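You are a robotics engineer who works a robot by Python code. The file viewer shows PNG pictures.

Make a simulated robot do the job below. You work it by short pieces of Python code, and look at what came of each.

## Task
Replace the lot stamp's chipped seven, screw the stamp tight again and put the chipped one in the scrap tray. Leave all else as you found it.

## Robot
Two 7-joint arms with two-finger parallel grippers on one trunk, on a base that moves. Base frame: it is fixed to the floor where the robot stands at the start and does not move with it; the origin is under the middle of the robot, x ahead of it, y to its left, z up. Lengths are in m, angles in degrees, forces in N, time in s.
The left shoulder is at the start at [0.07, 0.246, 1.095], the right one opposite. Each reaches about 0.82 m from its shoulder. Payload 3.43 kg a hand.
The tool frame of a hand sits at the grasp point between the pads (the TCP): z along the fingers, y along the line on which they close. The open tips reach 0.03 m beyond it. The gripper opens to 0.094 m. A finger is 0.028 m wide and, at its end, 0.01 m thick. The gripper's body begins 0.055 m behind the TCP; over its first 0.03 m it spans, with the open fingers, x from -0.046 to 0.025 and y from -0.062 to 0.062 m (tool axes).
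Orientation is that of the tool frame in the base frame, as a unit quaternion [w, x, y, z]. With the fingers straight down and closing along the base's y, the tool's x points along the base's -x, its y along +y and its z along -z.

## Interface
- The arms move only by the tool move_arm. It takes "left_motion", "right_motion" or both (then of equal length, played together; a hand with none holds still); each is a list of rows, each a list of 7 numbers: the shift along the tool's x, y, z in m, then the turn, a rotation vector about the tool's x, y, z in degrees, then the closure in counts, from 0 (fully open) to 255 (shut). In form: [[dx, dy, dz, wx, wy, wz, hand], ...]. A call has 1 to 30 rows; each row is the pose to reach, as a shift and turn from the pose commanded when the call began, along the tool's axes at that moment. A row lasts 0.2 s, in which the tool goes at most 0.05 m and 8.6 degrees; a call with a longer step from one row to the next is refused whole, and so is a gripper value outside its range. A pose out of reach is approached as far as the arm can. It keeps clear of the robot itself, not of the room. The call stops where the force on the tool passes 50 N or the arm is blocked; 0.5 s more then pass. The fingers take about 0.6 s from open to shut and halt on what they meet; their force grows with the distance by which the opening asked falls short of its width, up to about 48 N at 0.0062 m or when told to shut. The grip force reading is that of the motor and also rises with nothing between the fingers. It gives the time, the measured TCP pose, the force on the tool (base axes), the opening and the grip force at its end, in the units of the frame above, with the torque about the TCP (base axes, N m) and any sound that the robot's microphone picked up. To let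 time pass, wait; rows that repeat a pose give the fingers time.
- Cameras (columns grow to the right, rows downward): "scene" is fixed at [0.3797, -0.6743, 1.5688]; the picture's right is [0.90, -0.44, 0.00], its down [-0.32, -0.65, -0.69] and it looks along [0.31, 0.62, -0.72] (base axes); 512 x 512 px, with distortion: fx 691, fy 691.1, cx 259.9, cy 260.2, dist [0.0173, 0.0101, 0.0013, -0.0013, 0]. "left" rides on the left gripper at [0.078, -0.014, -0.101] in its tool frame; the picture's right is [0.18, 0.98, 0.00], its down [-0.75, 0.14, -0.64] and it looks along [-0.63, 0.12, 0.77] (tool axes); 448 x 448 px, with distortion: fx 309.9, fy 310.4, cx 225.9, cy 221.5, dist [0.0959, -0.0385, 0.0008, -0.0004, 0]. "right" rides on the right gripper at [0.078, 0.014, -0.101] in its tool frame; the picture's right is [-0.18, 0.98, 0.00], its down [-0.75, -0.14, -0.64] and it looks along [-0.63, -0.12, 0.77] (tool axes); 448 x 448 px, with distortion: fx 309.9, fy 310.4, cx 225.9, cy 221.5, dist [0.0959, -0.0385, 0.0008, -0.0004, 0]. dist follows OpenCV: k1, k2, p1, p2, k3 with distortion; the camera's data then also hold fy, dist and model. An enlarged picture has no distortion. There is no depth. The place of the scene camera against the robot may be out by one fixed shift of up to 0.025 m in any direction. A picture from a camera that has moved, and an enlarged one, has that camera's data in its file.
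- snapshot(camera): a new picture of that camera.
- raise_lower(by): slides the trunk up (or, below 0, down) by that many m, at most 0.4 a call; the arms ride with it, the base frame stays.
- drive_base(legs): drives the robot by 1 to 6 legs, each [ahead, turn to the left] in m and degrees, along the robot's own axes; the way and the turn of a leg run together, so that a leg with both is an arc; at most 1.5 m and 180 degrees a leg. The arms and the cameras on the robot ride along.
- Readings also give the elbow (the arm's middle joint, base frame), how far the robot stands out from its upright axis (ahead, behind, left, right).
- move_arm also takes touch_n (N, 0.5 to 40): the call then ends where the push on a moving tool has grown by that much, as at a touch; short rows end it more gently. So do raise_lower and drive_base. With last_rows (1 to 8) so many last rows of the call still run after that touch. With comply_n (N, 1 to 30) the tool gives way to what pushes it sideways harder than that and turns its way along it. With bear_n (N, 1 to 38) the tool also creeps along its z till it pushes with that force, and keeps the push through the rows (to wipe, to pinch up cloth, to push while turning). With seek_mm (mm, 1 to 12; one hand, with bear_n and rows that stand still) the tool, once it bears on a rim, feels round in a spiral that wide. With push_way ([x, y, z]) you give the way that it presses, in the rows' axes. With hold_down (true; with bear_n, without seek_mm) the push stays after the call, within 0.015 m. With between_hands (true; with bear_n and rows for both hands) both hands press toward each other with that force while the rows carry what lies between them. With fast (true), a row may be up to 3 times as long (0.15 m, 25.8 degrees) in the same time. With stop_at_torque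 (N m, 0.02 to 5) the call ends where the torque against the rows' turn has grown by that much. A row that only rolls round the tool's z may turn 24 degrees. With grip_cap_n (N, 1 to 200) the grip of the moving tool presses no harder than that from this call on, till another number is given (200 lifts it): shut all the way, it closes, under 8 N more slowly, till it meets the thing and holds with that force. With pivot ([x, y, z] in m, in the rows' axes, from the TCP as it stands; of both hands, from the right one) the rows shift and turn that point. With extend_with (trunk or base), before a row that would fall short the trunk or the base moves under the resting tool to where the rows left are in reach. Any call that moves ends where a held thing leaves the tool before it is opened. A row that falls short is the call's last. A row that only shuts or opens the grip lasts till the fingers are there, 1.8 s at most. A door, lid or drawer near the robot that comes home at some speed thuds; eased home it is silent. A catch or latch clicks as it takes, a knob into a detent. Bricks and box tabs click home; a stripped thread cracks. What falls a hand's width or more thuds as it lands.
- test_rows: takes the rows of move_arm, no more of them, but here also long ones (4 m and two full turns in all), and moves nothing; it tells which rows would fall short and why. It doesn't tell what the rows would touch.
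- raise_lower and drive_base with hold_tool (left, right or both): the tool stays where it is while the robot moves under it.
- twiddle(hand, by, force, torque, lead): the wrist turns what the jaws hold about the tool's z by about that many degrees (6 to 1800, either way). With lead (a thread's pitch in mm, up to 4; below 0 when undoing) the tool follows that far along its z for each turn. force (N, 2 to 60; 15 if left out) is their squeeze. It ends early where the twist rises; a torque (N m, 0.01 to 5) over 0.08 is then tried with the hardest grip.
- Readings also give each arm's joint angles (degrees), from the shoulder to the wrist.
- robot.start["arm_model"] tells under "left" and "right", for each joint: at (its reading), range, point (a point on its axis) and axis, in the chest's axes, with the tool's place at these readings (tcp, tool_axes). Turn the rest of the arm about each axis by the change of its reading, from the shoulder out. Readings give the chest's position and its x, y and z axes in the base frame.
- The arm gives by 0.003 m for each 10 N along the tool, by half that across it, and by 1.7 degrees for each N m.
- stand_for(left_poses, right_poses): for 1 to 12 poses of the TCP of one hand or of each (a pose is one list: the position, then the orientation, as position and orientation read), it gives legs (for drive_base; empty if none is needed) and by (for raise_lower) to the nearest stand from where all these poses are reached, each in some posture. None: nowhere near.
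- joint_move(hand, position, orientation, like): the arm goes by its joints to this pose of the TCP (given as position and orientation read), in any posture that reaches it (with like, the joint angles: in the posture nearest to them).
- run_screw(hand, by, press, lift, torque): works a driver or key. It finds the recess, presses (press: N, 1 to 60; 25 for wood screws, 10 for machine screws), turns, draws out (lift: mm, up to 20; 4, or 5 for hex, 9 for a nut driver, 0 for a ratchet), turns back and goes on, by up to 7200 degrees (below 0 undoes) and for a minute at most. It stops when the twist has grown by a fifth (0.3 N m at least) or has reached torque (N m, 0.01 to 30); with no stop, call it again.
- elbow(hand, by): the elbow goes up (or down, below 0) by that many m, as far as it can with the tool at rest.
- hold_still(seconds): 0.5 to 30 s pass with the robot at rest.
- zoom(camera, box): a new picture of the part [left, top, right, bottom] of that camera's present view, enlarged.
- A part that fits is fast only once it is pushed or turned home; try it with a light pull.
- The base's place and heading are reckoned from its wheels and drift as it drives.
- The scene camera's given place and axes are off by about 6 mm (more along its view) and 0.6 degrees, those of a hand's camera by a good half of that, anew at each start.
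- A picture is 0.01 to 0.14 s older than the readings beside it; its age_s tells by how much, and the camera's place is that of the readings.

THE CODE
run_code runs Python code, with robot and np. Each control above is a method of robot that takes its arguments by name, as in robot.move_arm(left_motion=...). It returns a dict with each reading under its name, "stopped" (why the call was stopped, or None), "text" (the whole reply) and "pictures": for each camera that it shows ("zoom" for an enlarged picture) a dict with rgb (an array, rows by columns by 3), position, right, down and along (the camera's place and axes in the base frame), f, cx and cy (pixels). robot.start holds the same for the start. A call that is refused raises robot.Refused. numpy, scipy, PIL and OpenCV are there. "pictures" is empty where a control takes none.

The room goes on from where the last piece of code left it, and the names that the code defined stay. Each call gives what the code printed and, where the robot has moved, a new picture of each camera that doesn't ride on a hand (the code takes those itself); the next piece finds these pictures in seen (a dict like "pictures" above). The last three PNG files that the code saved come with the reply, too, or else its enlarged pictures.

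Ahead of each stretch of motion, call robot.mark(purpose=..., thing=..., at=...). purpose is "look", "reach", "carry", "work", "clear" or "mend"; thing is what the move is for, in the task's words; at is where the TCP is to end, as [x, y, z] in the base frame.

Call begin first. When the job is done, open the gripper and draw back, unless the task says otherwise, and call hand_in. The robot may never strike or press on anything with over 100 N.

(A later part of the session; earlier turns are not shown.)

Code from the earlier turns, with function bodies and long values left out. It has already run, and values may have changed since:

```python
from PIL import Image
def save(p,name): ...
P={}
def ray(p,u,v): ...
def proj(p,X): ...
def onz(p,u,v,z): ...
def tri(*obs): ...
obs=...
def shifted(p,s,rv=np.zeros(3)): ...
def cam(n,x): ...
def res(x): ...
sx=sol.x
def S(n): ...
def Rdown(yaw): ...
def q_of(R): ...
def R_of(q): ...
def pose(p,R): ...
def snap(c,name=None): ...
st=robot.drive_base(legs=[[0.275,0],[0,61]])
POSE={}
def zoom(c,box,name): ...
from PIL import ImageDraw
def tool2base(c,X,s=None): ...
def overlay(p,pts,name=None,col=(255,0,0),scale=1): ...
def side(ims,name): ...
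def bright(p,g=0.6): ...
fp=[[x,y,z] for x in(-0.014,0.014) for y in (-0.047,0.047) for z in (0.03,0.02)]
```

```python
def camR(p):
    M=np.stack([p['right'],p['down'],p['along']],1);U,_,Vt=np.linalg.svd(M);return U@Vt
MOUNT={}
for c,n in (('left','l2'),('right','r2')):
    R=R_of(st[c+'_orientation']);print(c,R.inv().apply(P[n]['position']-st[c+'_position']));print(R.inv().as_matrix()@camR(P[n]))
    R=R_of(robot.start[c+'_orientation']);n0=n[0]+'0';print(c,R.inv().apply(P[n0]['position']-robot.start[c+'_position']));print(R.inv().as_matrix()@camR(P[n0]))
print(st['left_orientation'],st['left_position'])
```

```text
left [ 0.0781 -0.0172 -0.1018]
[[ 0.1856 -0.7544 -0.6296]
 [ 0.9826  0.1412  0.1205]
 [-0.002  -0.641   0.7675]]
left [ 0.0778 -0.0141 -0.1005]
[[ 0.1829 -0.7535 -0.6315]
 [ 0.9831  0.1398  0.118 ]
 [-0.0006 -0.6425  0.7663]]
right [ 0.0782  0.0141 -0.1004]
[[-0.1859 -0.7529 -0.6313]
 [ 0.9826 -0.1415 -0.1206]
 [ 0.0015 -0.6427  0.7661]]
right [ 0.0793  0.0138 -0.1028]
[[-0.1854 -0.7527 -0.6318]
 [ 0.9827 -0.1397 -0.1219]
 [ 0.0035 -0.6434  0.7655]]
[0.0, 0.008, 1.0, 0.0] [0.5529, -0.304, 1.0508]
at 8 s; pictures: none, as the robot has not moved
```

```python
for n in ('l2','l2a','l2b','lfa','r2','rfa'): print(n,P[n]['position'],P[n]['along'],P[n]['right'])
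rr=robot.snapshot(camera='left');print(rr.keys(),rr['pictures']['left']['position'])
h=robot.hold_still(seconds=0.5);print(h['text'])
rr=robot.snapshot(camera='left');print(rr['pictures']['left']['position'])
```

```text
l2 [ 0.4745 -0.3199  1.1526] [ 0.6315  0.1104 -0.7676] [-0.1698  0.9855  0.002 ]
l2a [ 0.4745 -0.3199  1.1526] [ 0.6315  0.1104 -0.7676] [-0.1698  0.9855  0.002 ]
l2b [ 0.4745 -0.3199  1.1526] [ 0.6315  0.1104 -0.7676] [-0.1698  0.9855  0.002 ]
lfa [ 0.4745 -0.3199  1.1526] [ 0.6315  0.1104 -0.7676] [-0.1698  0.9855  0.002 ]
r2 [ 0.4148 -0.6847  1.2201] [ 0.6296 -0.1279 -0.7664] [0.1996 0.9798 0.0005]
rfa [ 0.4148 -0.6847  1.2201] [ 0.6296 -0.1279 -0.7664] [0.1996 0.9798 0.0005]
dict_keys(['stopped', 'text', 'taken', 'pictures']) [ 0.4745 -0.3199  1.1526]
t: 8.4
left_position: [0.553, -0.3041, 1.0508]
left_orientation: [0.0, 0.008, 1.0, 0.0]
left_contact_force: [-0.5, 1.3, 0.5]
left_mean force: [0.0, -0.16, 0.09]
left_wrist_torque: [0.02, 0.0, -0.03]
left_finger_gap: 0.094
left_grasp_force: 0.1
left_joint angles: [126.4, 7.3, 75.7, 88.8, 95.4, 100.5, -136.2]
left_elbow: [0.4469, 0.0114, 1.262]
right_position: [0.4926, -0.6997, 1.1198]
right_orientation: [0.0, 0.008, 1.0, 0.001]
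right_contact_force: [0.7, -0.2, -0.6]
right_mean force: [-0.2, 0.12, 0.17]
right_wrist_torque: [0.02, -0.01, 0.01]
right_finger_gap: 0.0939
right_grasp_force: 0.1
right_joint angles: [169.7, -10.1, -45.2, 106.5, 40.7, -87.7, -22.9]
right_elbow: [0.2733, -0.4517, 1.3748]
trunk travel left (down, up): [-0.675, 0.165]
robot x, y, heading: [0.1322, -0.2335, -1.1]
stands out: [0.48, 0.272, 0.317, 0.52]
chest position: [0.1356, -0.2359, 1.0943]
chest axes: [[0.9999, -0.0171, -0.0001], [0.0171, 0.9999, 0.0003], [0.0001, -0.0003, 1.0]]
[ 0.4746 -0.3199  1.1525]
at 8 s; pictures: scene
```

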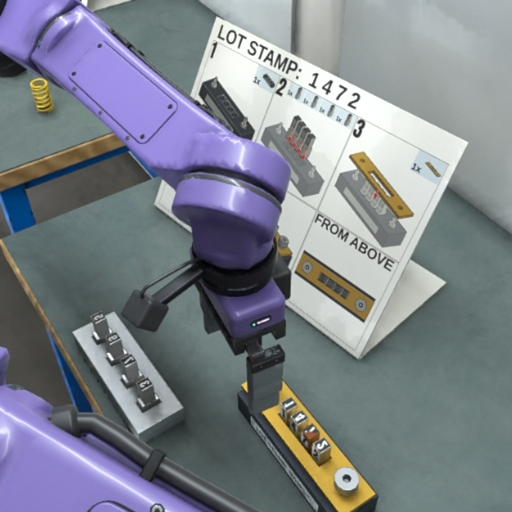

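```python
lib=r'''
import numpy as np, cv2
from scipy.spatial.transform import Rotation as Rot
from scipy.optimize import least_squares
def orth(M):
    U,_,Vt=np.linalg.svd(M);return U@Vt
ML=orth(np.array([[0.1848,-0.7534,-0.6311],[0.9828,0.1406,0.1200],[-0.001,-0.6423,0.7664]]))
MR=np.diag([1,-1,1])@ML@np.diag([-1,1,1])
MOUNT={'left':(np.array([0.0783,-0.0143,-0.1012]),ML),'right':(np.array([0.0783,0.0143,-0.1012]),MR)}
def normpt(p,u,v):
    if 'dist' in p:
        K=np.array([[p['f'],0,p['cx']],[0,p.get('fy',p['f']),p['cy']],[0,0,1]])
        return cv2.undistortPoints(np.array([[[u,v]]],float),K,np.array(p['dist']))[0,0]
    return np.array([(u-p['cx'])/p['f'],(v-p['cy'])/p['f']])
class BA:
    def __init__(s): s.par={};s.pri={};s.views={};s.obs=[];s.pts={};s.extra=[]
    def add(s,n,v,sig=None):
        v=np.atleast_1d(np.array(v,float));s.par[n]=v.copy()
        s.pri[n]=(v.copy(),None if sig is None else np.broadcast_to(np.array(sig,float),v.shape).copy())
    def view(s,n,cam,pos,R,phase=1,sp=0.0008,sr=0.0015):
        s.views[n]=(cam,np.array(pos),np.array(R),phase)
        if cam!='scene': s.add('v_'+n,np.zeros(6),[sp]*3+[sr]*3)
    def toolpose(s,n,q):
        cam,pos,R,ph=s.views[n];d=q['v_'+n]
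        pos=pos+d[:3];R=Rot.from_rotvec(d[3:]).as_matrix()@R
        if ph==0:
            e=q['drift'];Q=Rot.from_rotvec([0,0,e[3]]).as_matrix();pos=Q@pos+e[:3];R=Q@R
        return pos,R
    def mount(s,cam,q):
        t,M=MOUNT[cam];h=q['he_'+cam];return t+h[:3],Rot.from_rotvec(h[3:]).as_matrix()@M
    def campose(s,n,q):
        cam,pos,R,ph=s.views[n]
        if cam=='scene':
            h=q['scene'];return pos+h[:3],Rot.from_rotvec(h[3:]).as_matrix()@R
        pos,R=s.toolpose(n,q);t,M=s.mount(cam,q);return pos+R@t,R@M
    def ob(s,view,p,pt,u,v,sig=1.5):
        s.obs.append((view,pt,normpt(p,u,v),sig/p['f']))
    def point(s,pt,q):
        return s.pts[pt](q) if pt in s.pts else q[pt]
    def resid(s,q):
        out=[];C={n:s.campose(n,q) for n in s.views};cache={}
        for view,pt,xy,sg in s.obs:
            if callable(pt):   # point in the tool frame
                t,M=s.mount(s.views[view][0],q);c=M.T@(pt(q)-t)
            else:
                if pt not in cache: cache[pt]=s.point(pt,q)
                pos,R=C[view];c=R.T@(cache[pt]-pos)
            out+=list((c[:2]/c[2]-xy)/sg)
        for f in s.extra: out+=list(np.atleast_1d(f(q)))
        for n,(m,sg) in s.pri.items():
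            if sg is not None: out+=list((q[n]-m)/sg)
        return np.array(out)
    def solve(s,show=3):
        names=list(s.par);ix=np.cumsum([0]+[len(s.par[n]) for n in names])
        un=lambda x:{n:x[ix[i]:ix[i+1]] for i,n in enumerate(names)}
        r=least_squares(lambda x:s.resid(un(x)),np.concatenate([s.par[n] for n in names]),loss='soft_l1',f_scale=2,x_scale=0.001,max_nfev=40)
        s.par=un(r.x);s.sd=un(np.sqrt(np.diag(np.linalg.pinv(r.jac.T@r.jac))))
        e=r.fun[:2*len(s.obs)].reshape(-1,2);print('rms',np.sqrt((e**2).mean()).round(2),'cost',round(r.cost,1))
        for o,ee in zip(s.obs,e):
            if np.linalg.norm(ee)>show: print('  big',o[0],o[1] if not callable(o[1]) else 'tool',ee.round(1))
    def pic(s,view,p):
        pos,R=s.campose(view,s.par);q=dict(p);q['position']=pos;q['right'],q['down'],q['along']=R.T;return q
'''
open('lib.py','w').write(lib);exec(lib)
B=BA()
def toolfrom(c,p,s):
    t,M=MOUNT[c];R1=camR(p)@M.T;R2=R_of(s[c+'_orientation']).as_matrix();R=orth(R1+R2)
    return (p['position']-R@t+np.array(s[c+'_position']))/2,R
B.add('scene',sx,None);B.pri['scene']=(np.zeros(6),np.array([.02]*3+[.012]*3))
B.add('he_left',np.zeros(6),[.003]*3+[.005]*3);B.add('he_right',np.zeros(6),[.003]*3+[.005]*3)
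B.add('drift',np.zeros(4),[.006,.006,.0005,.015])
B.view('s','scene',P['s0']['position'],camR(P['s0']))
B.view('l0','left',*toolfrom('left',P['l0'],robot.start),phase=0);B.view('r0','right',*toolfrom('right',P['r0'],robot.start),phase=0)
B.view('l2','left',*toolfrom('left',P['l2'],st));B.view('r2','right',*toolfrom('right',P['r2'],st))
B.add('zt',0.855);B.add('st0',[0.607,-0.338,np.radians(6.5)])
for n,v in dict(Lb=.092,Wb=.025,Hb=.035,Lp=.092,Wp=.021,Hp=.05,Ln=.07,Hn=.072,pt=.0195,ta=.0064,tb=.007,Ht=.073).items():B.add(n,v)
B.add('pl0',np.zeros(3),[.0005,.0005,.005])
def stp(q,w,u,h,e='st0'):
    x,y,a=q[e];return np.array([x+w*np.cos(a)-u*np.sin(a),y+w*np.sin(a)+u*np.cos(a),q['zt'][0]+h])
SG={'F':-1,'B':1,'L':1,'R':-1}
def defstamp(e,sfx=''):
    for f in 'FB':
        for s_ in 'LR':
            B.pts['bt'+f+s_+sfx]=lambda q,f=f,s_=s_:stp(q,SG[f]*q['Wb'][0],SG[s_]*q['Lb'][0],q['Hb'][0],e)
            B.pts['bb'+f+s_+sfx]=lambda q,f=f,s_=s_:stp(q,SG[f]*q['Wb'][0],SG[s_]*q['Lb'][0],0,e)
            B.pts['p'+f+s_+sfx]=lambda q,f=f,s_=s_:stp(q,SG[f]*q['Wp'][0]+q['pl0'][0]-SG[s_]*q['Lp'][0]*q['pl0'][2],SG[s_]*q['Lp'][0]+q['pl0'][1]+SG[f]*q['Wp'][0]*q['pl0'][2],q['Hp'][0],e)
            for i,d in enumerate('1472'):
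                B.pts['t'+d+f+s_+sfx]=lambda q,f=f,s_=s_,i=i,d=d:stp(q,SG[f]*q['tb'][0]+q['to'+d][0],(1.5-i)*q['pt'][0]+SG[s_]*q['ta'][0]+q['to'+d][1],q['Ht'][0],e)
    for s_ in 'LR': B.pts['n'+s_+sfx]=lambda q,s_=s_:stp(q,0,SG[s_]*q['Ln'][0],q['Hn'][0],e)
for d in '1472':B.add('to'+d,[0,0],.0003)
defstamp('st0')
def obs_(view,pn,d,sig=1.5,k=1):
    for pt,(u,v) in d.items(): B.ob(view,P[pn],pt,(u+.5)/k-.5,(v+.5)/k-.5,sig)
obs_('s','s_a',dict(nL=(226,119),pFL=(68,151),pBL=(252,46),btFL=(44,198),bbFL=(48,292)))
obs_('s','s_c',dict(nR=(281,309),pBR=(454,402),btBR=(472,413)))
for d,c in {'1':[(90,80),(154,42),(197,93),(133,131)],'4':[(153,160),(218,121),(262,173),(197,214)],'7':[(220,241),(286,200),(330,255),(264,295)],'2':[(286,324),(354,284),(399,338),(331,380)]}.items():
    obs_('s','s_b',{'t'+d+k:uv for k,uv in zip(['FL','BL','BR','FR'],c)})
obs_('l2','l2a',dict(nL=(220,360),pFL=(373,177),pBL=(331,419),btFL=(369,106),bbFL=(340,29)))
obs_('l2','l2c',dict(pFR=(53,191),btFR=(73,121),bbFR=(152,46)))
obs_('l2','l2b',dict(t1FL=(417,252),t1FR=(343,250),t1BL=(415,324),t1BR=(342,322),t4FR=(235,246),t4FL=(309,249),t4BL=(310,319),t4BR=(239,317),t7FR=(125,241),t7FL=(197,244),t7BL=(202,315),t7BR=(133,313),t2FR=(14,236),t2FL=(86,240),t2BL=(95,311),t2BR=(27,308)))
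obs_('r0','r_st0',dict(nR=(144,318),pFR=(61,247),pBR=(82,331),btFR=(52,213),bbFR=(42,153)))
obs_('l0','l_edge',dict(btFL=(124,187),bbFL=(208,88)),3)
VN={'s_rack':'s','l_rk0':'l0','r_edge':'r0'}
for k in('r3','r7','r6','r5','rc1','rc1b','rc2','rc2b','rc3'):
    B.add(k,tri(*[(cam(n,sx),u,v) for n,u,v in obs[k]])[0])
    for n,u,v in obs[k]:B.ob(VN[n],P[n],k,u,v,2)
B.extra.append(lambda q:[(q['rc1b'][2]-q['zt'][0])/.0003,(q['rc2b'][2]-q['zt'][0])/.0003])
B.add('fa',.014,.0005);B.add('fg',.0018,.001);B.add('fz',.03,.0005)
def fing(sx_,sy,gap): return lambda q:np.array([sx_*q['fa'][0],sy*(gap/2+q['fg'][0]),q['fz'][0]])
def fobs(view,pn,sx_,sy,gap,u,v,k=1,sig=1.5): B.ob(view,P[pn],fing(sx_,sy,gap),(u+.5)/k-.5,(v+.5)/k-.5,sig)
for a_ in [('l2','lfa',1,-1,.094,531,131),('l2','lfa',-1,-1,.094,539,560),('l2','lfb',1,1,.094,378,138),('l2','lfb',-1,1,.094,207,506),
           ('r2','rfa',1,-1,.094,508,118),('r2','rfa',-1,-1,.094,678,505),('r2','rfb',1,1,.094,254,129),('r2','rfb',-1,1,.094,234,588)]: fobs(*a_,k=2)
B.solve()
def rep(names=None):
    for n in names or B.par: print(n,B.par[n],B.sd[n])
rep()
print('nL',B.point('nL',B.par),'nR',B.point('nR',B.par))
```

```text
rms 0.47 cost 21.0
scene [ 0.0102  0.0071  0.0081  0.0056  0.0013 -0.0092] [0.003  0.0035 0.0032 0.004  0.0037 0.0033]
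he_left [ 0.0012 -0.0022 -0.0006  0.0007 -0.0002  0.0022] [0.001  0.0005 0.0015 0.0024 0.0032 0.002 ]
he_right [-0.0031 -0.0028  0.0009  0.0013  0.0021  0.0002] [0.001  0.0007 0.0015 0.0035 0.0035 0.0023]
drift [-0.0026 -0.0012 -0.0002 -0.0027] [0.0017 0.0024 0.0005 0.0036]
v_l0 [-0.0001 -0.     -0.0003  0.0001  0.0002 -0.0002] [0.0007 0.0008 0.0008 0.0015 0.0015 0.0015]
v_r0 [ 0.     -0.     -0.0001 -0.0001  0.0001  0.0002] [0.0007 0.0008 0.0007 0.0015 0.0015 0.0014]
v_l2 [ 0.      0.      0.0004 -0.     -0.0002  0.0001] [0.0008 0.0008 0.0007 0.0014 0.0015 0.0015]
v_r2 [ 0. -0. -0. -0. -0. -0.] [0.0008 0.0008 0.0008 0.0015 0.0015 0.0015]
zt [0.8563] [0.0025]
st0 [ 0.607  -0.3413  0.1174] [0.0016 0.0009 0.0025]
Lb [0.0937] [0.0005]
Wb [0.0275] [0.0002]
Hb [0.0333] [0.0004]
Lp [0.0939] [0.0005]
Wp [0.0215] [0.0002]
Hp [0.0447] [0.0006]
Ln [0.0713] [0.0004]
Hn [0.0649] [0.0006]
pt [0.0198] [0.0002]
ta [0.0065] [0.0001]
tb [0.0073] [0.0001]
Ht [0.0687] [0.0007]
pl0 [ 0.0002  0.     -0.0002] [0.0002 0.0001 0.0015]
to1 [-0.0001  0.0001] [0.0002 0.0002]
to4 [-0.0001  0.0001] [0.0002 0.0002]
to7 [0.0001 0.0001] [0.0002 0.0002]
to2 [0.0001 0.0001] [0.0002 0.0002]
r3 [ 0.4736 -0.2108  0.9195] [0.0014 0.0012 0.0024]
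r7 [ 0.4676 -0.1717  0.9193] [0.0015 0.0013 0.0024]
r6 [ 0.4621 -0.1323  0.9195] [0.0015 0.0014 0.0025]
r5 [ 0.4565 -0.0928  0.9197] [0.0016 0.0016 0.0026]
rc1 [ 0.4485 -0.2438  0.8809] [0.0014 0.0012 0.0024]
rc1b [ 0.4483 -0.2439  0.8564] [0.0014 0.0012 0.0025]
rc2 [ 0.5064 -0.2354  0.8815] [0.0016 0.0016 0.003 ]
rc2b [ 0.5064 -0.2356  0.8563] [0.0014 0.0012 0.0025]
rc3 [ 0.4819 -0.0592  0.8801] [0.0017 0.0019 0.003 ]
fa [0.0141] [0.0002]
fg [0.002] [0.0006]
fz [0.03] [0.0005]
nL [ 0.5987 -0.2705  0.9212] nR [ 0.6154 -0.4121  0.9212]
at 8 s; pictures: none, as the robot has not moved
```

```python
from scipy.spatial.transform import Slerp
EST={}
for c,v in (('left','l2'),('right','r2')):
    p_,R_=B.toolpose(v,B.par);EST[c]=(p_,Rot.from_matrix(R_))
GRIP={'left':0,'right':0}
def cnt(gap): return int(round(255*(1-gap/0.094)))
def path(c,wps,n=None,vmax=0.035,wmax=7.0,grip=None,gspan=(0,1),blend=0.25,minrows=3):
    """smooth path through waypoints [(pos,Rot)] from EST[c]; returns base-frame poses"""
    p0,R0=EST[c];ps=[p0]+[np.array(w[0],float) for w in wps];Rs=[R0]+[w[1] for w in wps]
    seg=[max(np.linalg.norm(ps[i+1]-ps[i])/vmax,np.degrees((Rs[i+1]*Rs[i].inv()).magnitude())/wmax,1e-3) for i in range(len(wps))]
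    T=np.r_[0,np.cumsum(seg)];sl=Slerp(T,Rot.concatenate(Rs));L=T[-1]
    N=n or max(minrows,int(np.ceil(L+1.5)))
    k=np.arange(1,N+1);w=np.minimum(1,np.minimum(k,N+1-k)/2.5);s=np.cumsum(w)/w.sum()*L
    g0=GRIP[c];g1=g0 if grip is None else grip;out=[]
    for i,t in enumerate(s):
        t=min(t,L);f=np.clip(((i+1)/N-gspan[0])/max(gspan[1]-gspan[0],1e-6),0,1)
        out.append((np.array([np.interp(t,T,[p[j] for p in ps]) for j in range(3)]),sl(t),int(round(g0+(g1-g0)*f))))
    return out
def rows_of(c,poses):
    p0,R0=EST[c];rows=[]
    for p,R,g in poses:
        rows.append([float(x) for x in R0.inv().apply(p-p0)]+[float(x) for x in (R0.inv()*R).as_rotvec(degrees=True)]+[int(g)])
    return rows
def meas(c,s=None):
    s=s or st;return np.array(s[c+'_position']),R_of(s[c+'_orientation'])
def yaw_of(R):
    y=R.apply([0,1,0]);return np.degrees(np.arctan2(-y[0],y[1]))
def brief(s,cs=('left','right')):
    print('t',s['t'],'stopped',s['stopped'])
    for c in cs:
        p,R=meas(c,s);print(c,p,'yaw %.1f'%yaw_of(R),'z',R.apply([0,0,1]),'F',s[c+'_contact_force'],s.get(c+'_mean force'),'T',s[c+'_wrist_torque'],'gap',s[c+'_finger_gap'],s[c+'_grasp_force'],'j',s[c+'_joint angles'])
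    for ln in s['text'].split('\n'):
        if not(ln.startswith(('left_','right_','t:','trunk','robot x','stands','chest'))): print('  |',ln)
def run(left=None,right=None,k=0.3,**kw):
    global st
    D={c:v for c,v in (('left',left),('right',right)) if v}
    if len(D)==2:
        N=max(map(len,D.values()));D={c:v+[v[-1]]*(N-len(v)) for c,v in D.items()}
    st=robot.move_arm(**{c+'_motion':rows_of(c,v) for c,v in D.items()},**kw)
    for c,v in D.items():
        GRIP[c]=v[-1][2];pm,Rm=meas(c);p,R=v[-1][:2]
        print(c,'meas-plan',(pm-p)*1000,'mm',(Rm*R.inv()).as_rotvec(degrees=True))
        if st['stopped'] or np.linalg.norm(pm-p)>0.005: EST[c]=(pm,Rm)
        else: EST[c]=(p+k*(pm-p),Rot.from_rotvec(k*(Rm*R.inv()).as_rotvec())*R)
    brief(st,tuple(D));return st
def hold(c,g,n=1): return [(EST[c][0],EST[c][1],g)]*n
def newview(c,name):
    p=snap(c);P[name]=p
    pos,R=toolfrom(c,p,st);pe,Re=EST[c]
    B.view(name,c,(pos+pe)/2,orth(R+Re.as_matrix()),sp=0.0006);return p
def zoomat(c,view,X,name,half=38):
    u,v=proj(B.pic(view,P[view]),X)[0];n=P[view]['rgb'].shape[0]
    u=np.clip(u,half,n-half);v=np.clip(v,half,n-half)
    return zoom(c,[round(u)-half,round(v)-half,round(u)+half,round(v)+half],name)
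nL=B.point('nL',B.par);nR=B.point('nR',B.par);ys=np.degrees(B.par['st0'][2])
tgt=nL+[0,0,0.042]
robot.mark(purpose='reach',thing='left thumb nut of the stamp',at=list(nL+[0,0,0.0195]))
run(left=path('left',[(tgt,Rdown(ys-15))],grip=cnt(0.036),vmax=0.025))
newview('left','l3');save(P['l3'],'l3.png')
zoomat('left','l3',nL+[0,0,0.005],'l3a',half=60)
side([overlay(B.pic('l3',P['l3a']),[nL],scale=2)],'a.png')
```

```text
left meas-plan [ 0.1473  0.5876 -2.0452] mm [0.0083 0.1143 0.1276]
t 10.0 stopped None
left [ 0.5988 -0.2699  0.9612] yaw -8.1 z [-0.002   0.0001 -1.    ] F [0.7, 0.3, -0.6] None T [0.0, 0.01, 0.02] gap 0.0361 0.1 j [117.0, 11.2, 69.1, 90.3, 90.4, 91.0, -143.3]
  | left joints allow a turn about the tool's z of: [30.0, -310.0]
at 10 s; pictures: scene, l3.png, a.png
```

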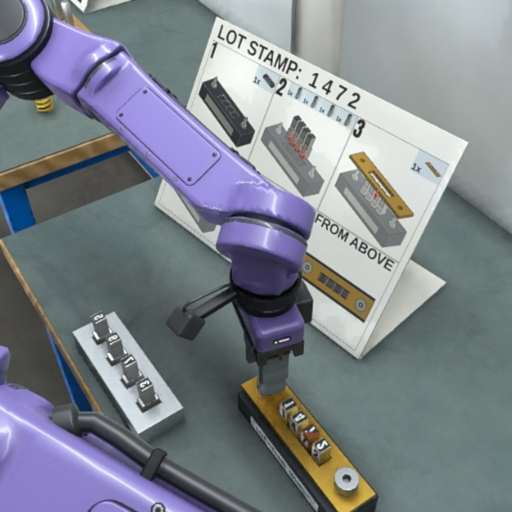

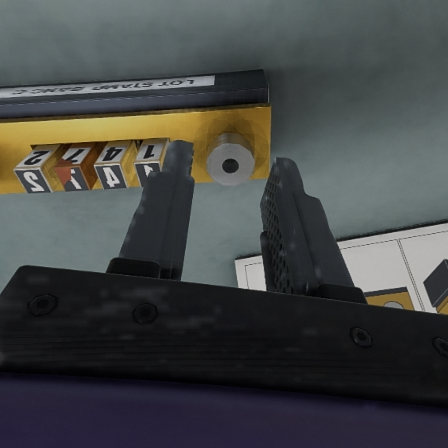

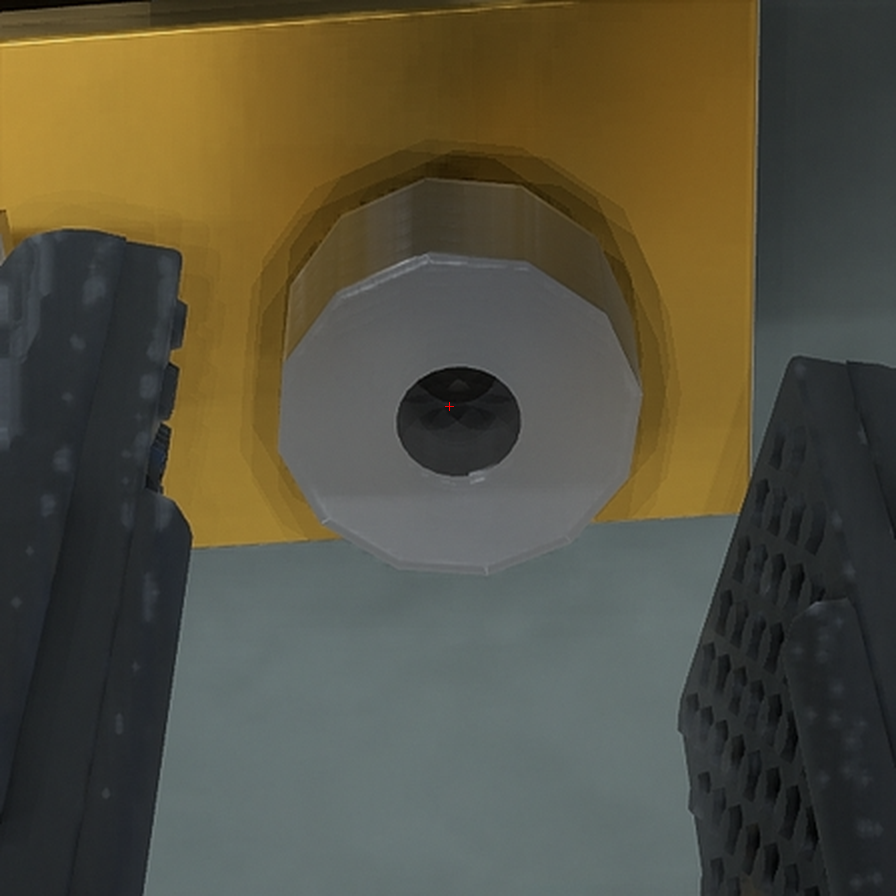

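```python
zoom('left',[200,55,300,155],'l3b');zoom('left',[10,130,140,260],'l3c')
names=[k for k in B.pts]
def ov(view,pn,names,scale=2,g=0.7):
    return overlay(bright(B.pic(view,P[pn]),g),[B.point(k,B.par) for k in names],scale=scale)
side([ov('l3','l3b',names),ov('l3','l3c',names)],'a.png')
```

```text
at 10 s; pictures: a.png
```

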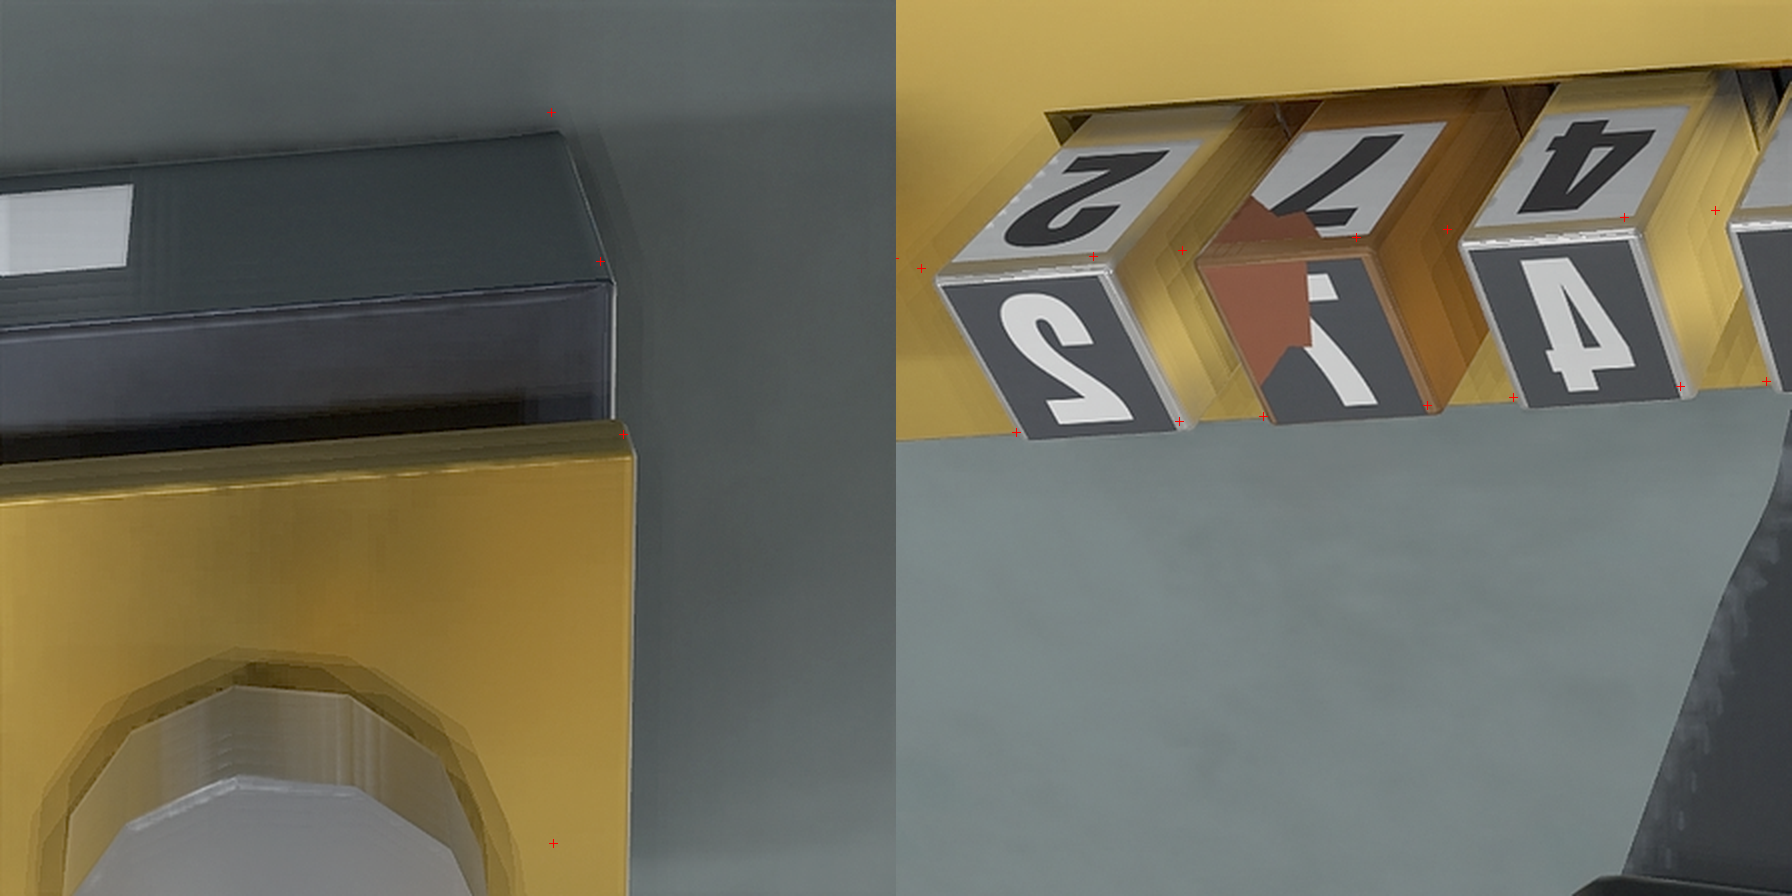

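```python
obs_('l3','l3a',dict(nL=(459,421),pBL=(753,513)),k=2)
obs_('l3','l3b',dict(bbFL=(561,130),btFL=(613,281),pFL=(635,456)),k=2)
o=896
obs_('l3','l3c',dict(t2FR=(936-o,281),t2FL=(1110-o,269),t2BR=(1028-o,441),t2BL=(1191-o,430),t7FR=(1198-o,263),t7FL=(1372-o,251),t7BR=(1274-o,425),t7BL=(1440-o,414),t4FR=(1461-o,243),t4FL=(1639-o,231),t4BR=(1524-o,409),t4BL=(1693-o,398)),k=2)
fobs('l3','l3a',1,-1,.0361,183,249,k=2);fobs('l3','l3a',1,1,.0361,793,355,k=2);fobs('l3','l3a',-1,1,.0361,678,712,k=2)
B.solve();rep(['he_left','v_l3','zt','st0','Hp','Hn','Ht','Ln','fa','fg'])
def intool(view,X):
    p,R=B.toolpose(view,B.par);return R.T@(np.array(X)-p)
nL=B.point('nL',B.par);print(nL,intool('l3',nL),B.toolpose('l3',B.par)[0],EST['left'][0])
# nut head height: top front vertex vs bottom front vertex
pp=B.pic('l3',P['l3a']);a=onz(pp,430/2,254/2,nL[2]);print(a,np.linalg.norm(a-nL))
for h in (0.009,0.010,0.011,0.012,0.013):print(h,proj(pp,a-[0,0,h])*2)
```

```text
rms 0.47 cost 27.8
he_left [-0.0006 -0.0018  0.0024  0.0008 -0.0004  0.0016] [0.0005 0.0004 0.0008 0.002  0.0028 0.0018]
v_l3 [-0.0003 -0.0001 -0.0001 -0.0003  0.0002  0.0005] [0.0005 0.0005 0.0005 0.0014 0.0014 0.0013]
zt [0.853] [0.0015]
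st0 [ 0.6098 -0.3407  0.1173] [0.0009 0.0005 0.0022]
Hp [0.0448] [0.0005]
Hn [0.065] [0.0006]
Ht [0.0688] [0.0006]
Ln [0.0715] [0.0003]
fa [0.0138] [0.0001]
fg [0.0009] [0.0002]
[ 0.6014 -0.2697  0.9179] [-0.0023  0.0013  0.0439] [ 0.599  -0.2707  0.9618] [ 0.5987 -0.2703  0.9626]
[ 0.589  -0.2723  0.9179] 0.012677855914506993
0.009 [[429.7608 195.5777]]
0.01 [[429.7355 189.3945]]
0.011 [[429.7104 183.2697]]
0.012 [[429.6856 177.2025]]
0.013 [[429.661  171.1921]]
at 10 s; pictures: none, as the robot has not moved
```

```python
def sync(c,view):
    p,R=B.toolpose(view,B.par);EST[c]=(p,Rot.from_matrix(R))
sync('left','l3')
g=nL+[0,0,0.0195];Rg=Rdown(ys-15)
ps=path('left',[(np.r_[g[:2],g[2]+0.014],Rg),(g,Rg)],n=4)
ps+=[(g,Rg,255)]*3
run(left=ps,grip_cap_n=20)
newview('left','l4');zoomat('left','l4',nL,'l4a',half=60)
side([ov('l4','l4a',['nL','pBL','pFL'])],'a.png')
```

```text
left meas-plan [0.7721 1.0255 1.462 ] mm [-0.106   0.1226 -0.3297]
t 12.6 stopped None
left [ 0.6022 -0.2687  0.9389] yaw -8.6 z [-0.0021 -0.0018 -1.    ] F [1.7, -0.3, 0.5] [2.26, -1.09, 0.09] T [0.03, -0.05, -0.07] gap 0.0237 16.0 j [114.9, 11.1, 68.1, 90.6, 89.2, 88.7, -142.4]
  | left joints allow a turn about the tool's z of: [30.0, -310.0]
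at 13 s; pictures: scene, a.png
```

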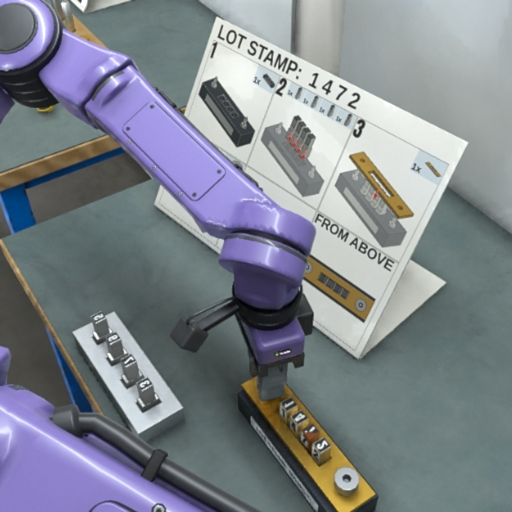

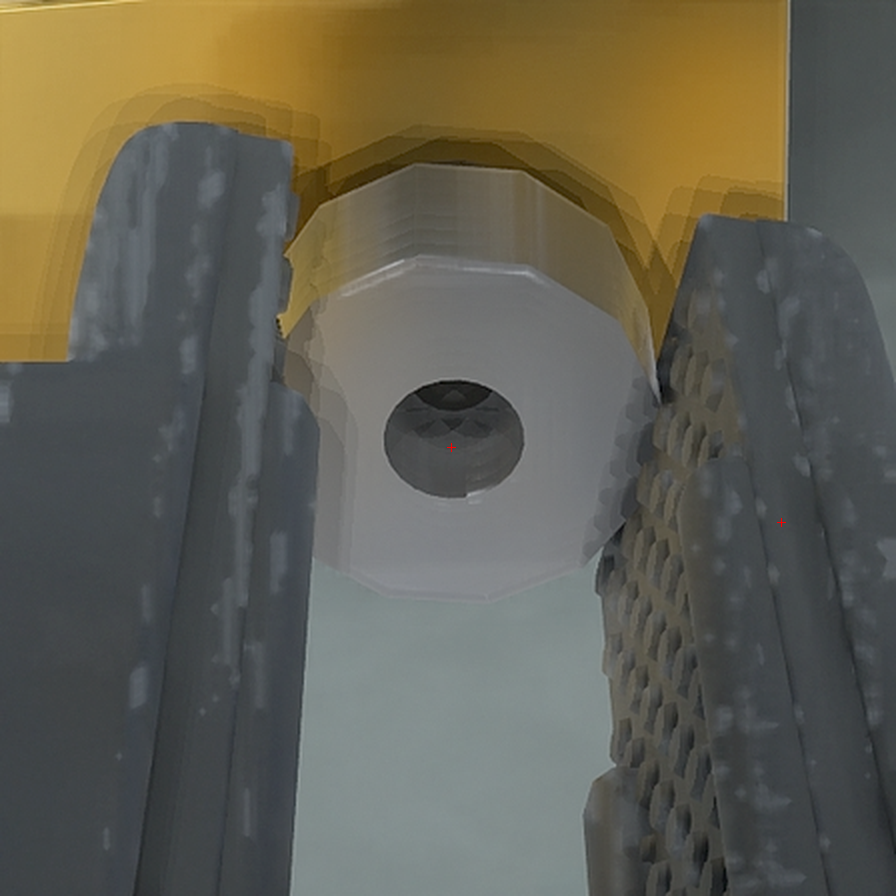

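```python
P['s_before']=zoom('scene',[225,352,385,512],'s_before')
robot.mark(purpose='work',thing='left thumb nut: unscrew',at=list(g))
p0,R0=EST['left']
ps=[(p0,R0,255)]+[(p0,R0*Rot.from_euler('z',-a,degrees=True),255) for a in (3,7,12,18,24,30)]
run(left=ps,grip_cap_n=200,stop_at_torque=0.9)
zoom('scene',[225,352,385,512],'s_after')
side([Image.fromarray(P[n]['rgb']) for n in('s_before','s_after')],'a.png')
```

```text
left meas-plan [0.5404 0.2179 1.1234] mm [ 0.1444 -0.0153  0.049 ]
t 14.5 stopped None
left [ 0.6022 -0.2692  0.939 ] yaw 21.7 z [-0.0004  0.002  -1.    ] F [1.7, -1.6, 1.3] None T [0.07, 0.04, -0.05] gap 0.0233 45.9 j [114.7, 11.1, 68.3, 90.5, 88.8, 89.0, -112.2]
  | left joints allow a turn about the tool's z of: [60.0, -280.0]
at 15 s; pictures: scene, a.png
```

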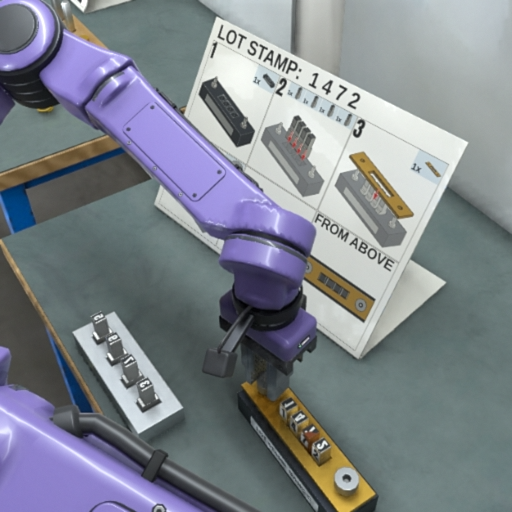

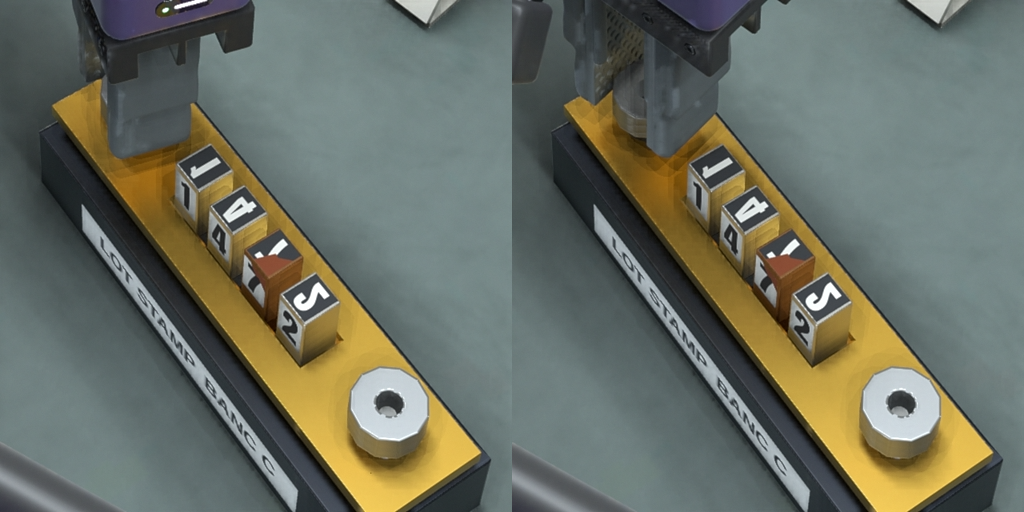

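```python
st=robot.twiddle(hand='left',by=-360,lead=-1.25,force=15)
brief(st,('left',))
EST['left']=meas('left');GRIP['left']=cnt(st['left_finger_gap'])
newview('left','l5');zoomat('left','l5',nL,'l5a',half=60)
zoom('scene',[230,360,315,445],'s5')
side([ov('l5','l5a',list(B.pts)),Image.fromarray(P['s5']['rgb']).resize((896,896))],'a.png')
```

```text
t 36.7 stopped None
left [ 0.6026 -0.2695  0.9399] yaw -158.4 z [-0.0004  0.002  -1.    ] F [-0.3, -0.4, -0.1] [-0.01, 0.06, 0.13] T [0.0, 0.02, 0.0] gap 0.0377 0.0 j [111.5, 12.1, 71.9, 90.3, 83.8, 92.6, 67.4]
  | fingers rolled: -360.0
  | strokes: 3
at 37 s; pictures: scene, a.png
```

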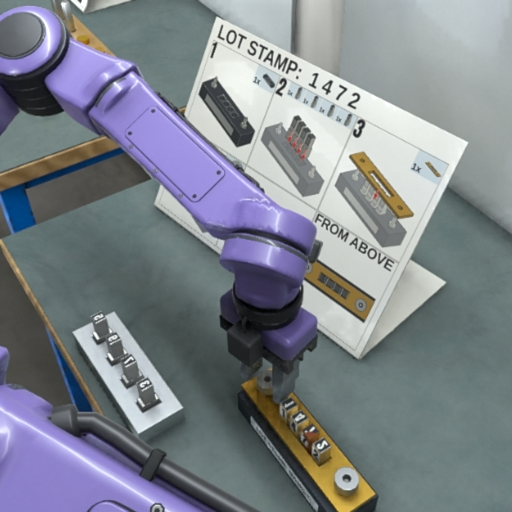

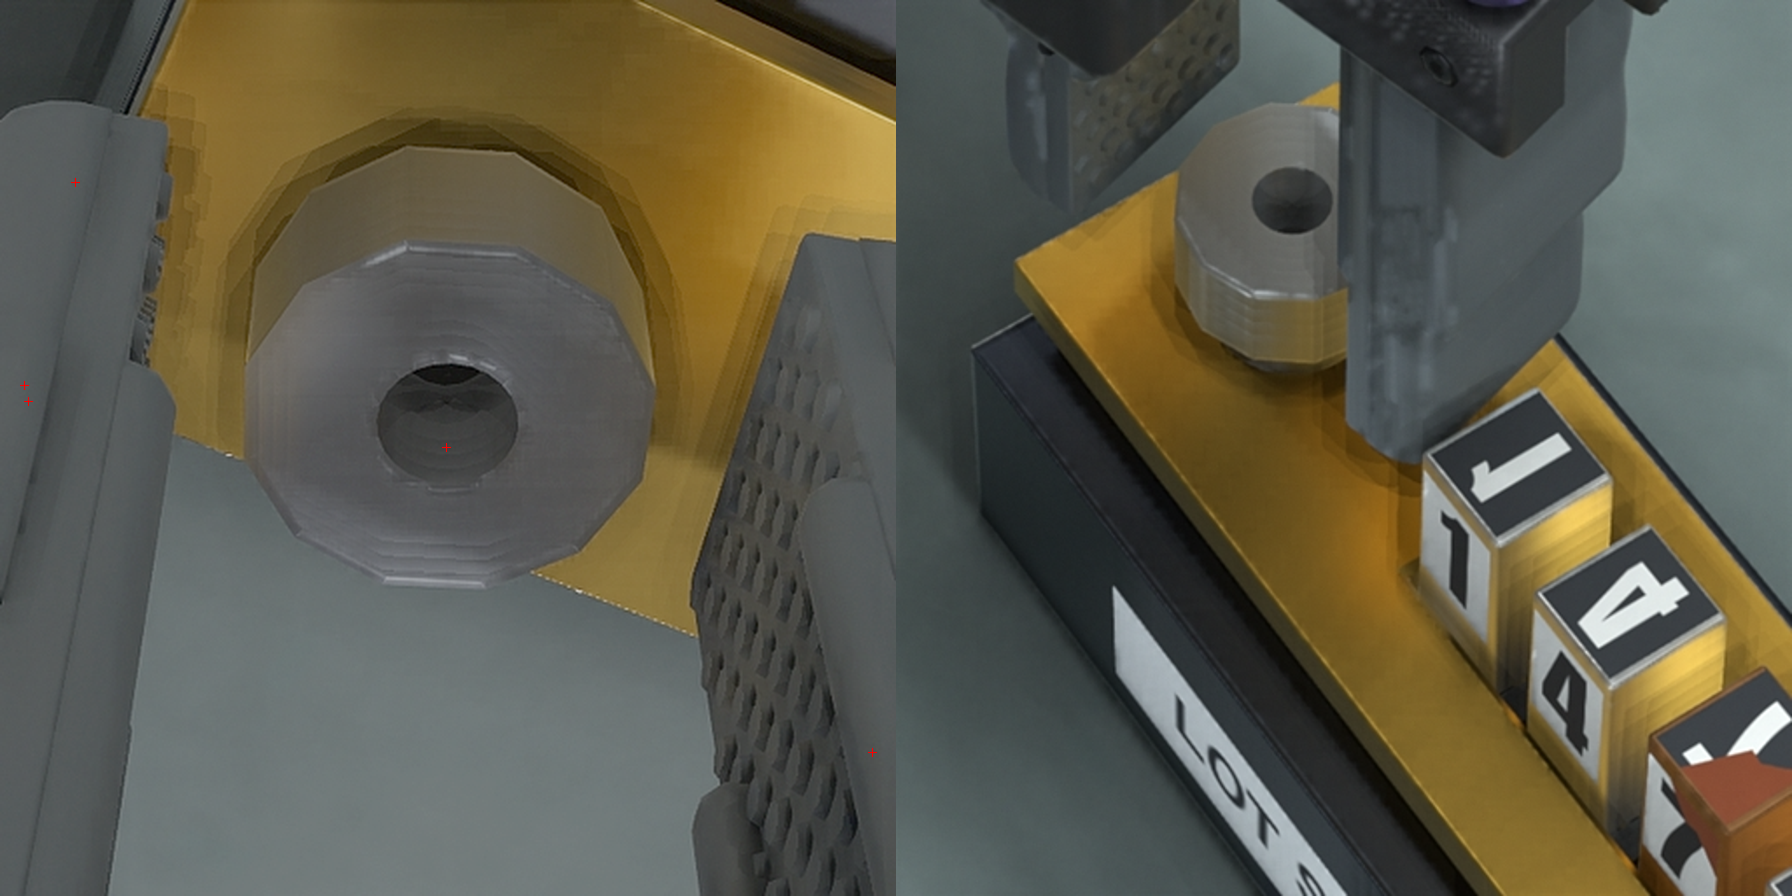

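```python
zoom('left',[290,130,430,270],'l5b');zoom('left',[130,50,270,190],'l5c')
save(P['l5'],'l5.png')
side([ov('l5','l5b',list(B.pts)),ov('l5','l5c',list(B.pts))],'a.png')
```

```text
at 37 s; pictures: l5.png, a.png
```

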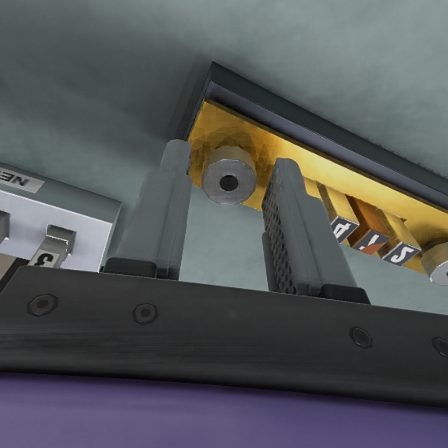

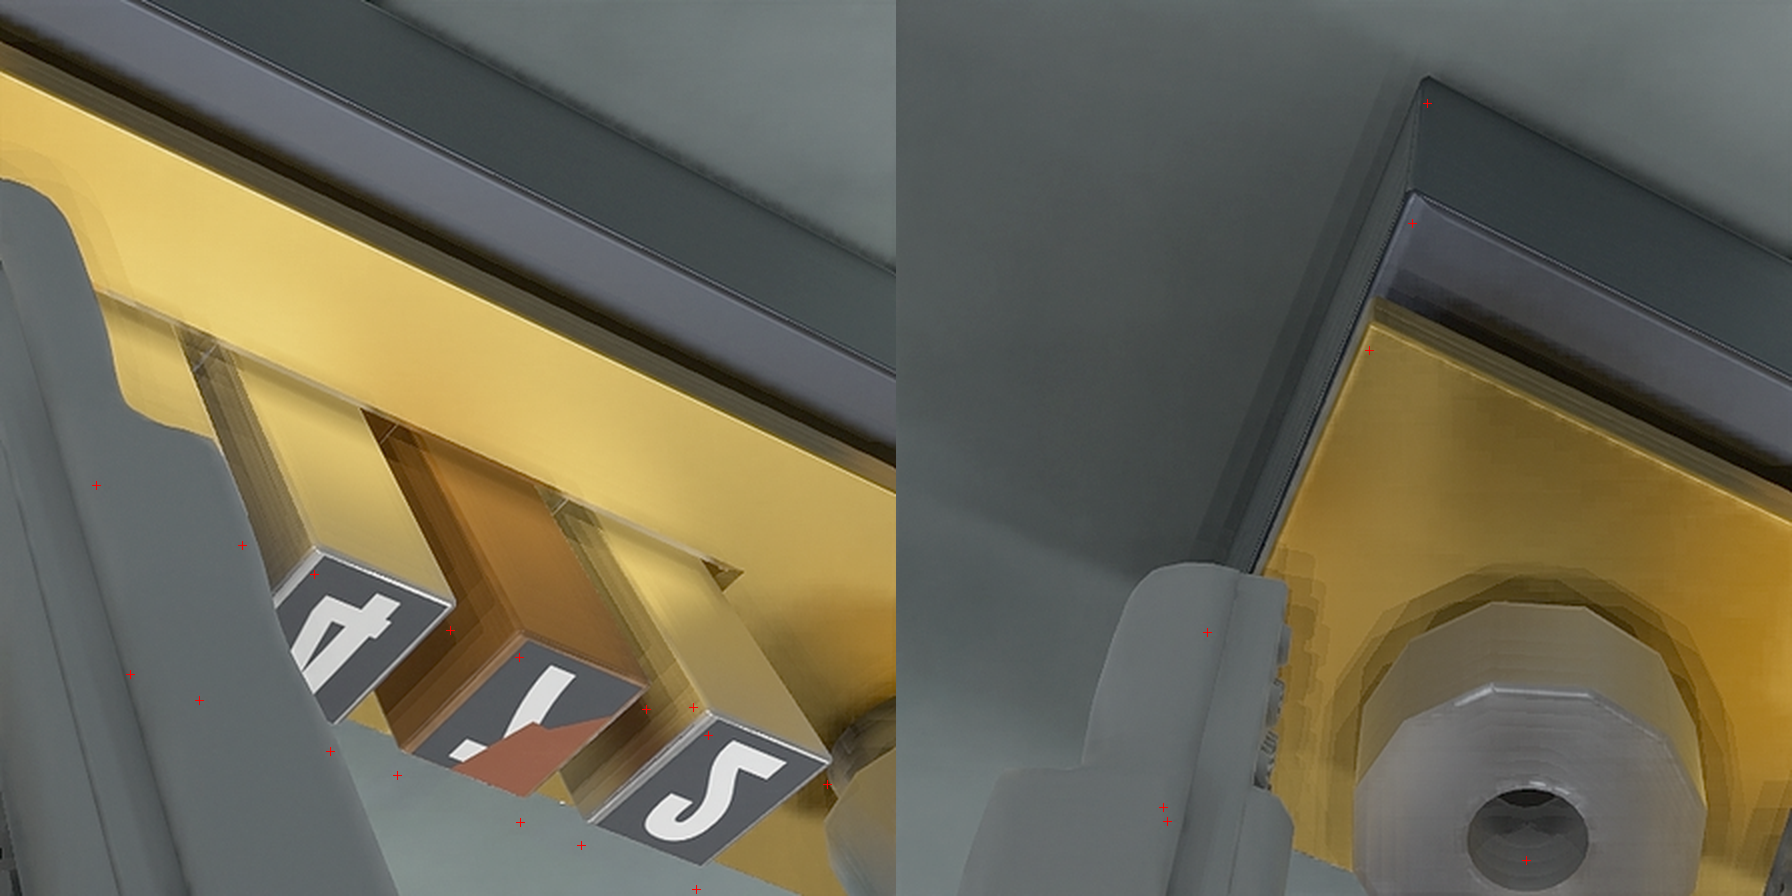

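```python
obs_('l5','l5b',dict(t4BL=(317,546),t4BR=(455,604),t7BL=(522,630),t7BR=(647,685),t7FL=(403,751),t7FR=(526,797),t2BL=(711,711),t2BR=(831,761),t2FL=(587,821),t2FR=(703,866)),k=2)
obs_('l5','l5c',dict(bbBL=(1427-o,76),btBL=(1413-o,191),pBL=(1371-o,324)),k=2)
B.add('dn5',0.0015);B.pts['nL5']=lambda q:B.pts['nL'](q)+[0,0,q['dn5'][0]]
obs_('l5','l5a',dict(nL5=(448,425)),k=2);obs_('s','s5',dict(nL5=(226.3,114.3)))
obs_('l4','l4a',dict(nL=(454,438)),k=2)
fobs('l5','l5a',1,-1,.0377,168,123,k=2);fobs('l5','l5a',1,1,.0377,805,232,k=2);fobs('l5','l5a',-1,1,.0377,691,585,k=2)
def link(a,b,d,sig=0.0004): B.extra.append(lambda q:(B.toolpose(b,q)[0]-B.toolpose(a,q)[0]-np.array(d))/sig)
link('l4','l5',[0,0,0.00125])
B.solve();rep(['he_left','v_l3','v_l4','v_l5','zt','st0','Hp','Hn','Ht','Ln','fa','fg','fz','dn5'])
print(intool('l4',B.point('nL',B.par)),intool('l5',B.point('nL5',B.par)),B.point('nL',B.par))
```

```text
rms 0.47 cost 33.5
he_left [-0.0009 -0.0018  0.0027  0.0002  0.0001  0.0012] [0.0004 0.0003 0.0007 0.0016 0.0026 0.0017]
v_l3 [-0.0002  0.0001 -0.0007 -0.0002  0.0002  0.0006] [0.0004 0.0003 0.0004 0.0014 0.0014 0.0013]
v_l4 [0.0001 0.     0.0004 0.0001 0.     0.    ] [0.0004 0.0004 0.0004 0.0015 0.0015 0.0015]
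v_l5 [-0.0003 -0.0002  0.0002 -0.0003 -0.0001 -0.0002] [0.0004 0.0004 0.0004 0.0014 0.0014 0.0013]
zt [0.8509] [0.0009]
st0 [ 0.6107 -0.3407  0.1175] [0.0004 0.0004 0.002 ]
Hp [0.0452] [0.0004]
Hn [0.0653] [0.0005]
Ht [0.0691] [0.0005]
Ln [0.0718] [0.0002]
fa [0.0138] [0.0001]
fg [0.0008] [0.0001]
fz [0.0298] [0.0005]
dn5 [0.0015] [0.0004]
[-0.0005 -0.      0.0228] [ 0.0004 -0.0002  0.0227] [ 0.6023 -0.2694  0.9161]
at 37 s; pictures: none, as the robot has not moved
```

```python
st=robot.twiddle(hand='left',by=-1800,lead=-1.5,force=15)
brief(st,('left',))
EST['left']=meas('left');GRIP['left']=255 if st['left_grasp_force']>3 else cnt(st['left_finger_gap'])
newview('left','l6');zoomat('left','l6',tool2base('left',[0,0,0.028]),'l6a',half=60)
zoom('scene',[225,345,310,430],'s6')
side([ov('l6','l6a',list(B.pts)),Image.fromarray(P['s6']['rgb']).resize((896,896))],'a.png')
```

```text
t 106.2 stopped None
left [ 0.6038 -0.2683  0.9448] yaw -78.6 z [-0.0151 -0.0058 -0.9999] F [0.2, -0.5, 0.3] [-0.51, 0.42, -0.13] T [-0.02, 0.01, 0.0] gap 0.0376 0.1 j [106.0, 13.7, 78.5, 89.5, 76.2, 99.4, 145.2]
  | fingers rolled: -980.0
  | strokes: 6
at 106 s; pictures: scene, a.png
```

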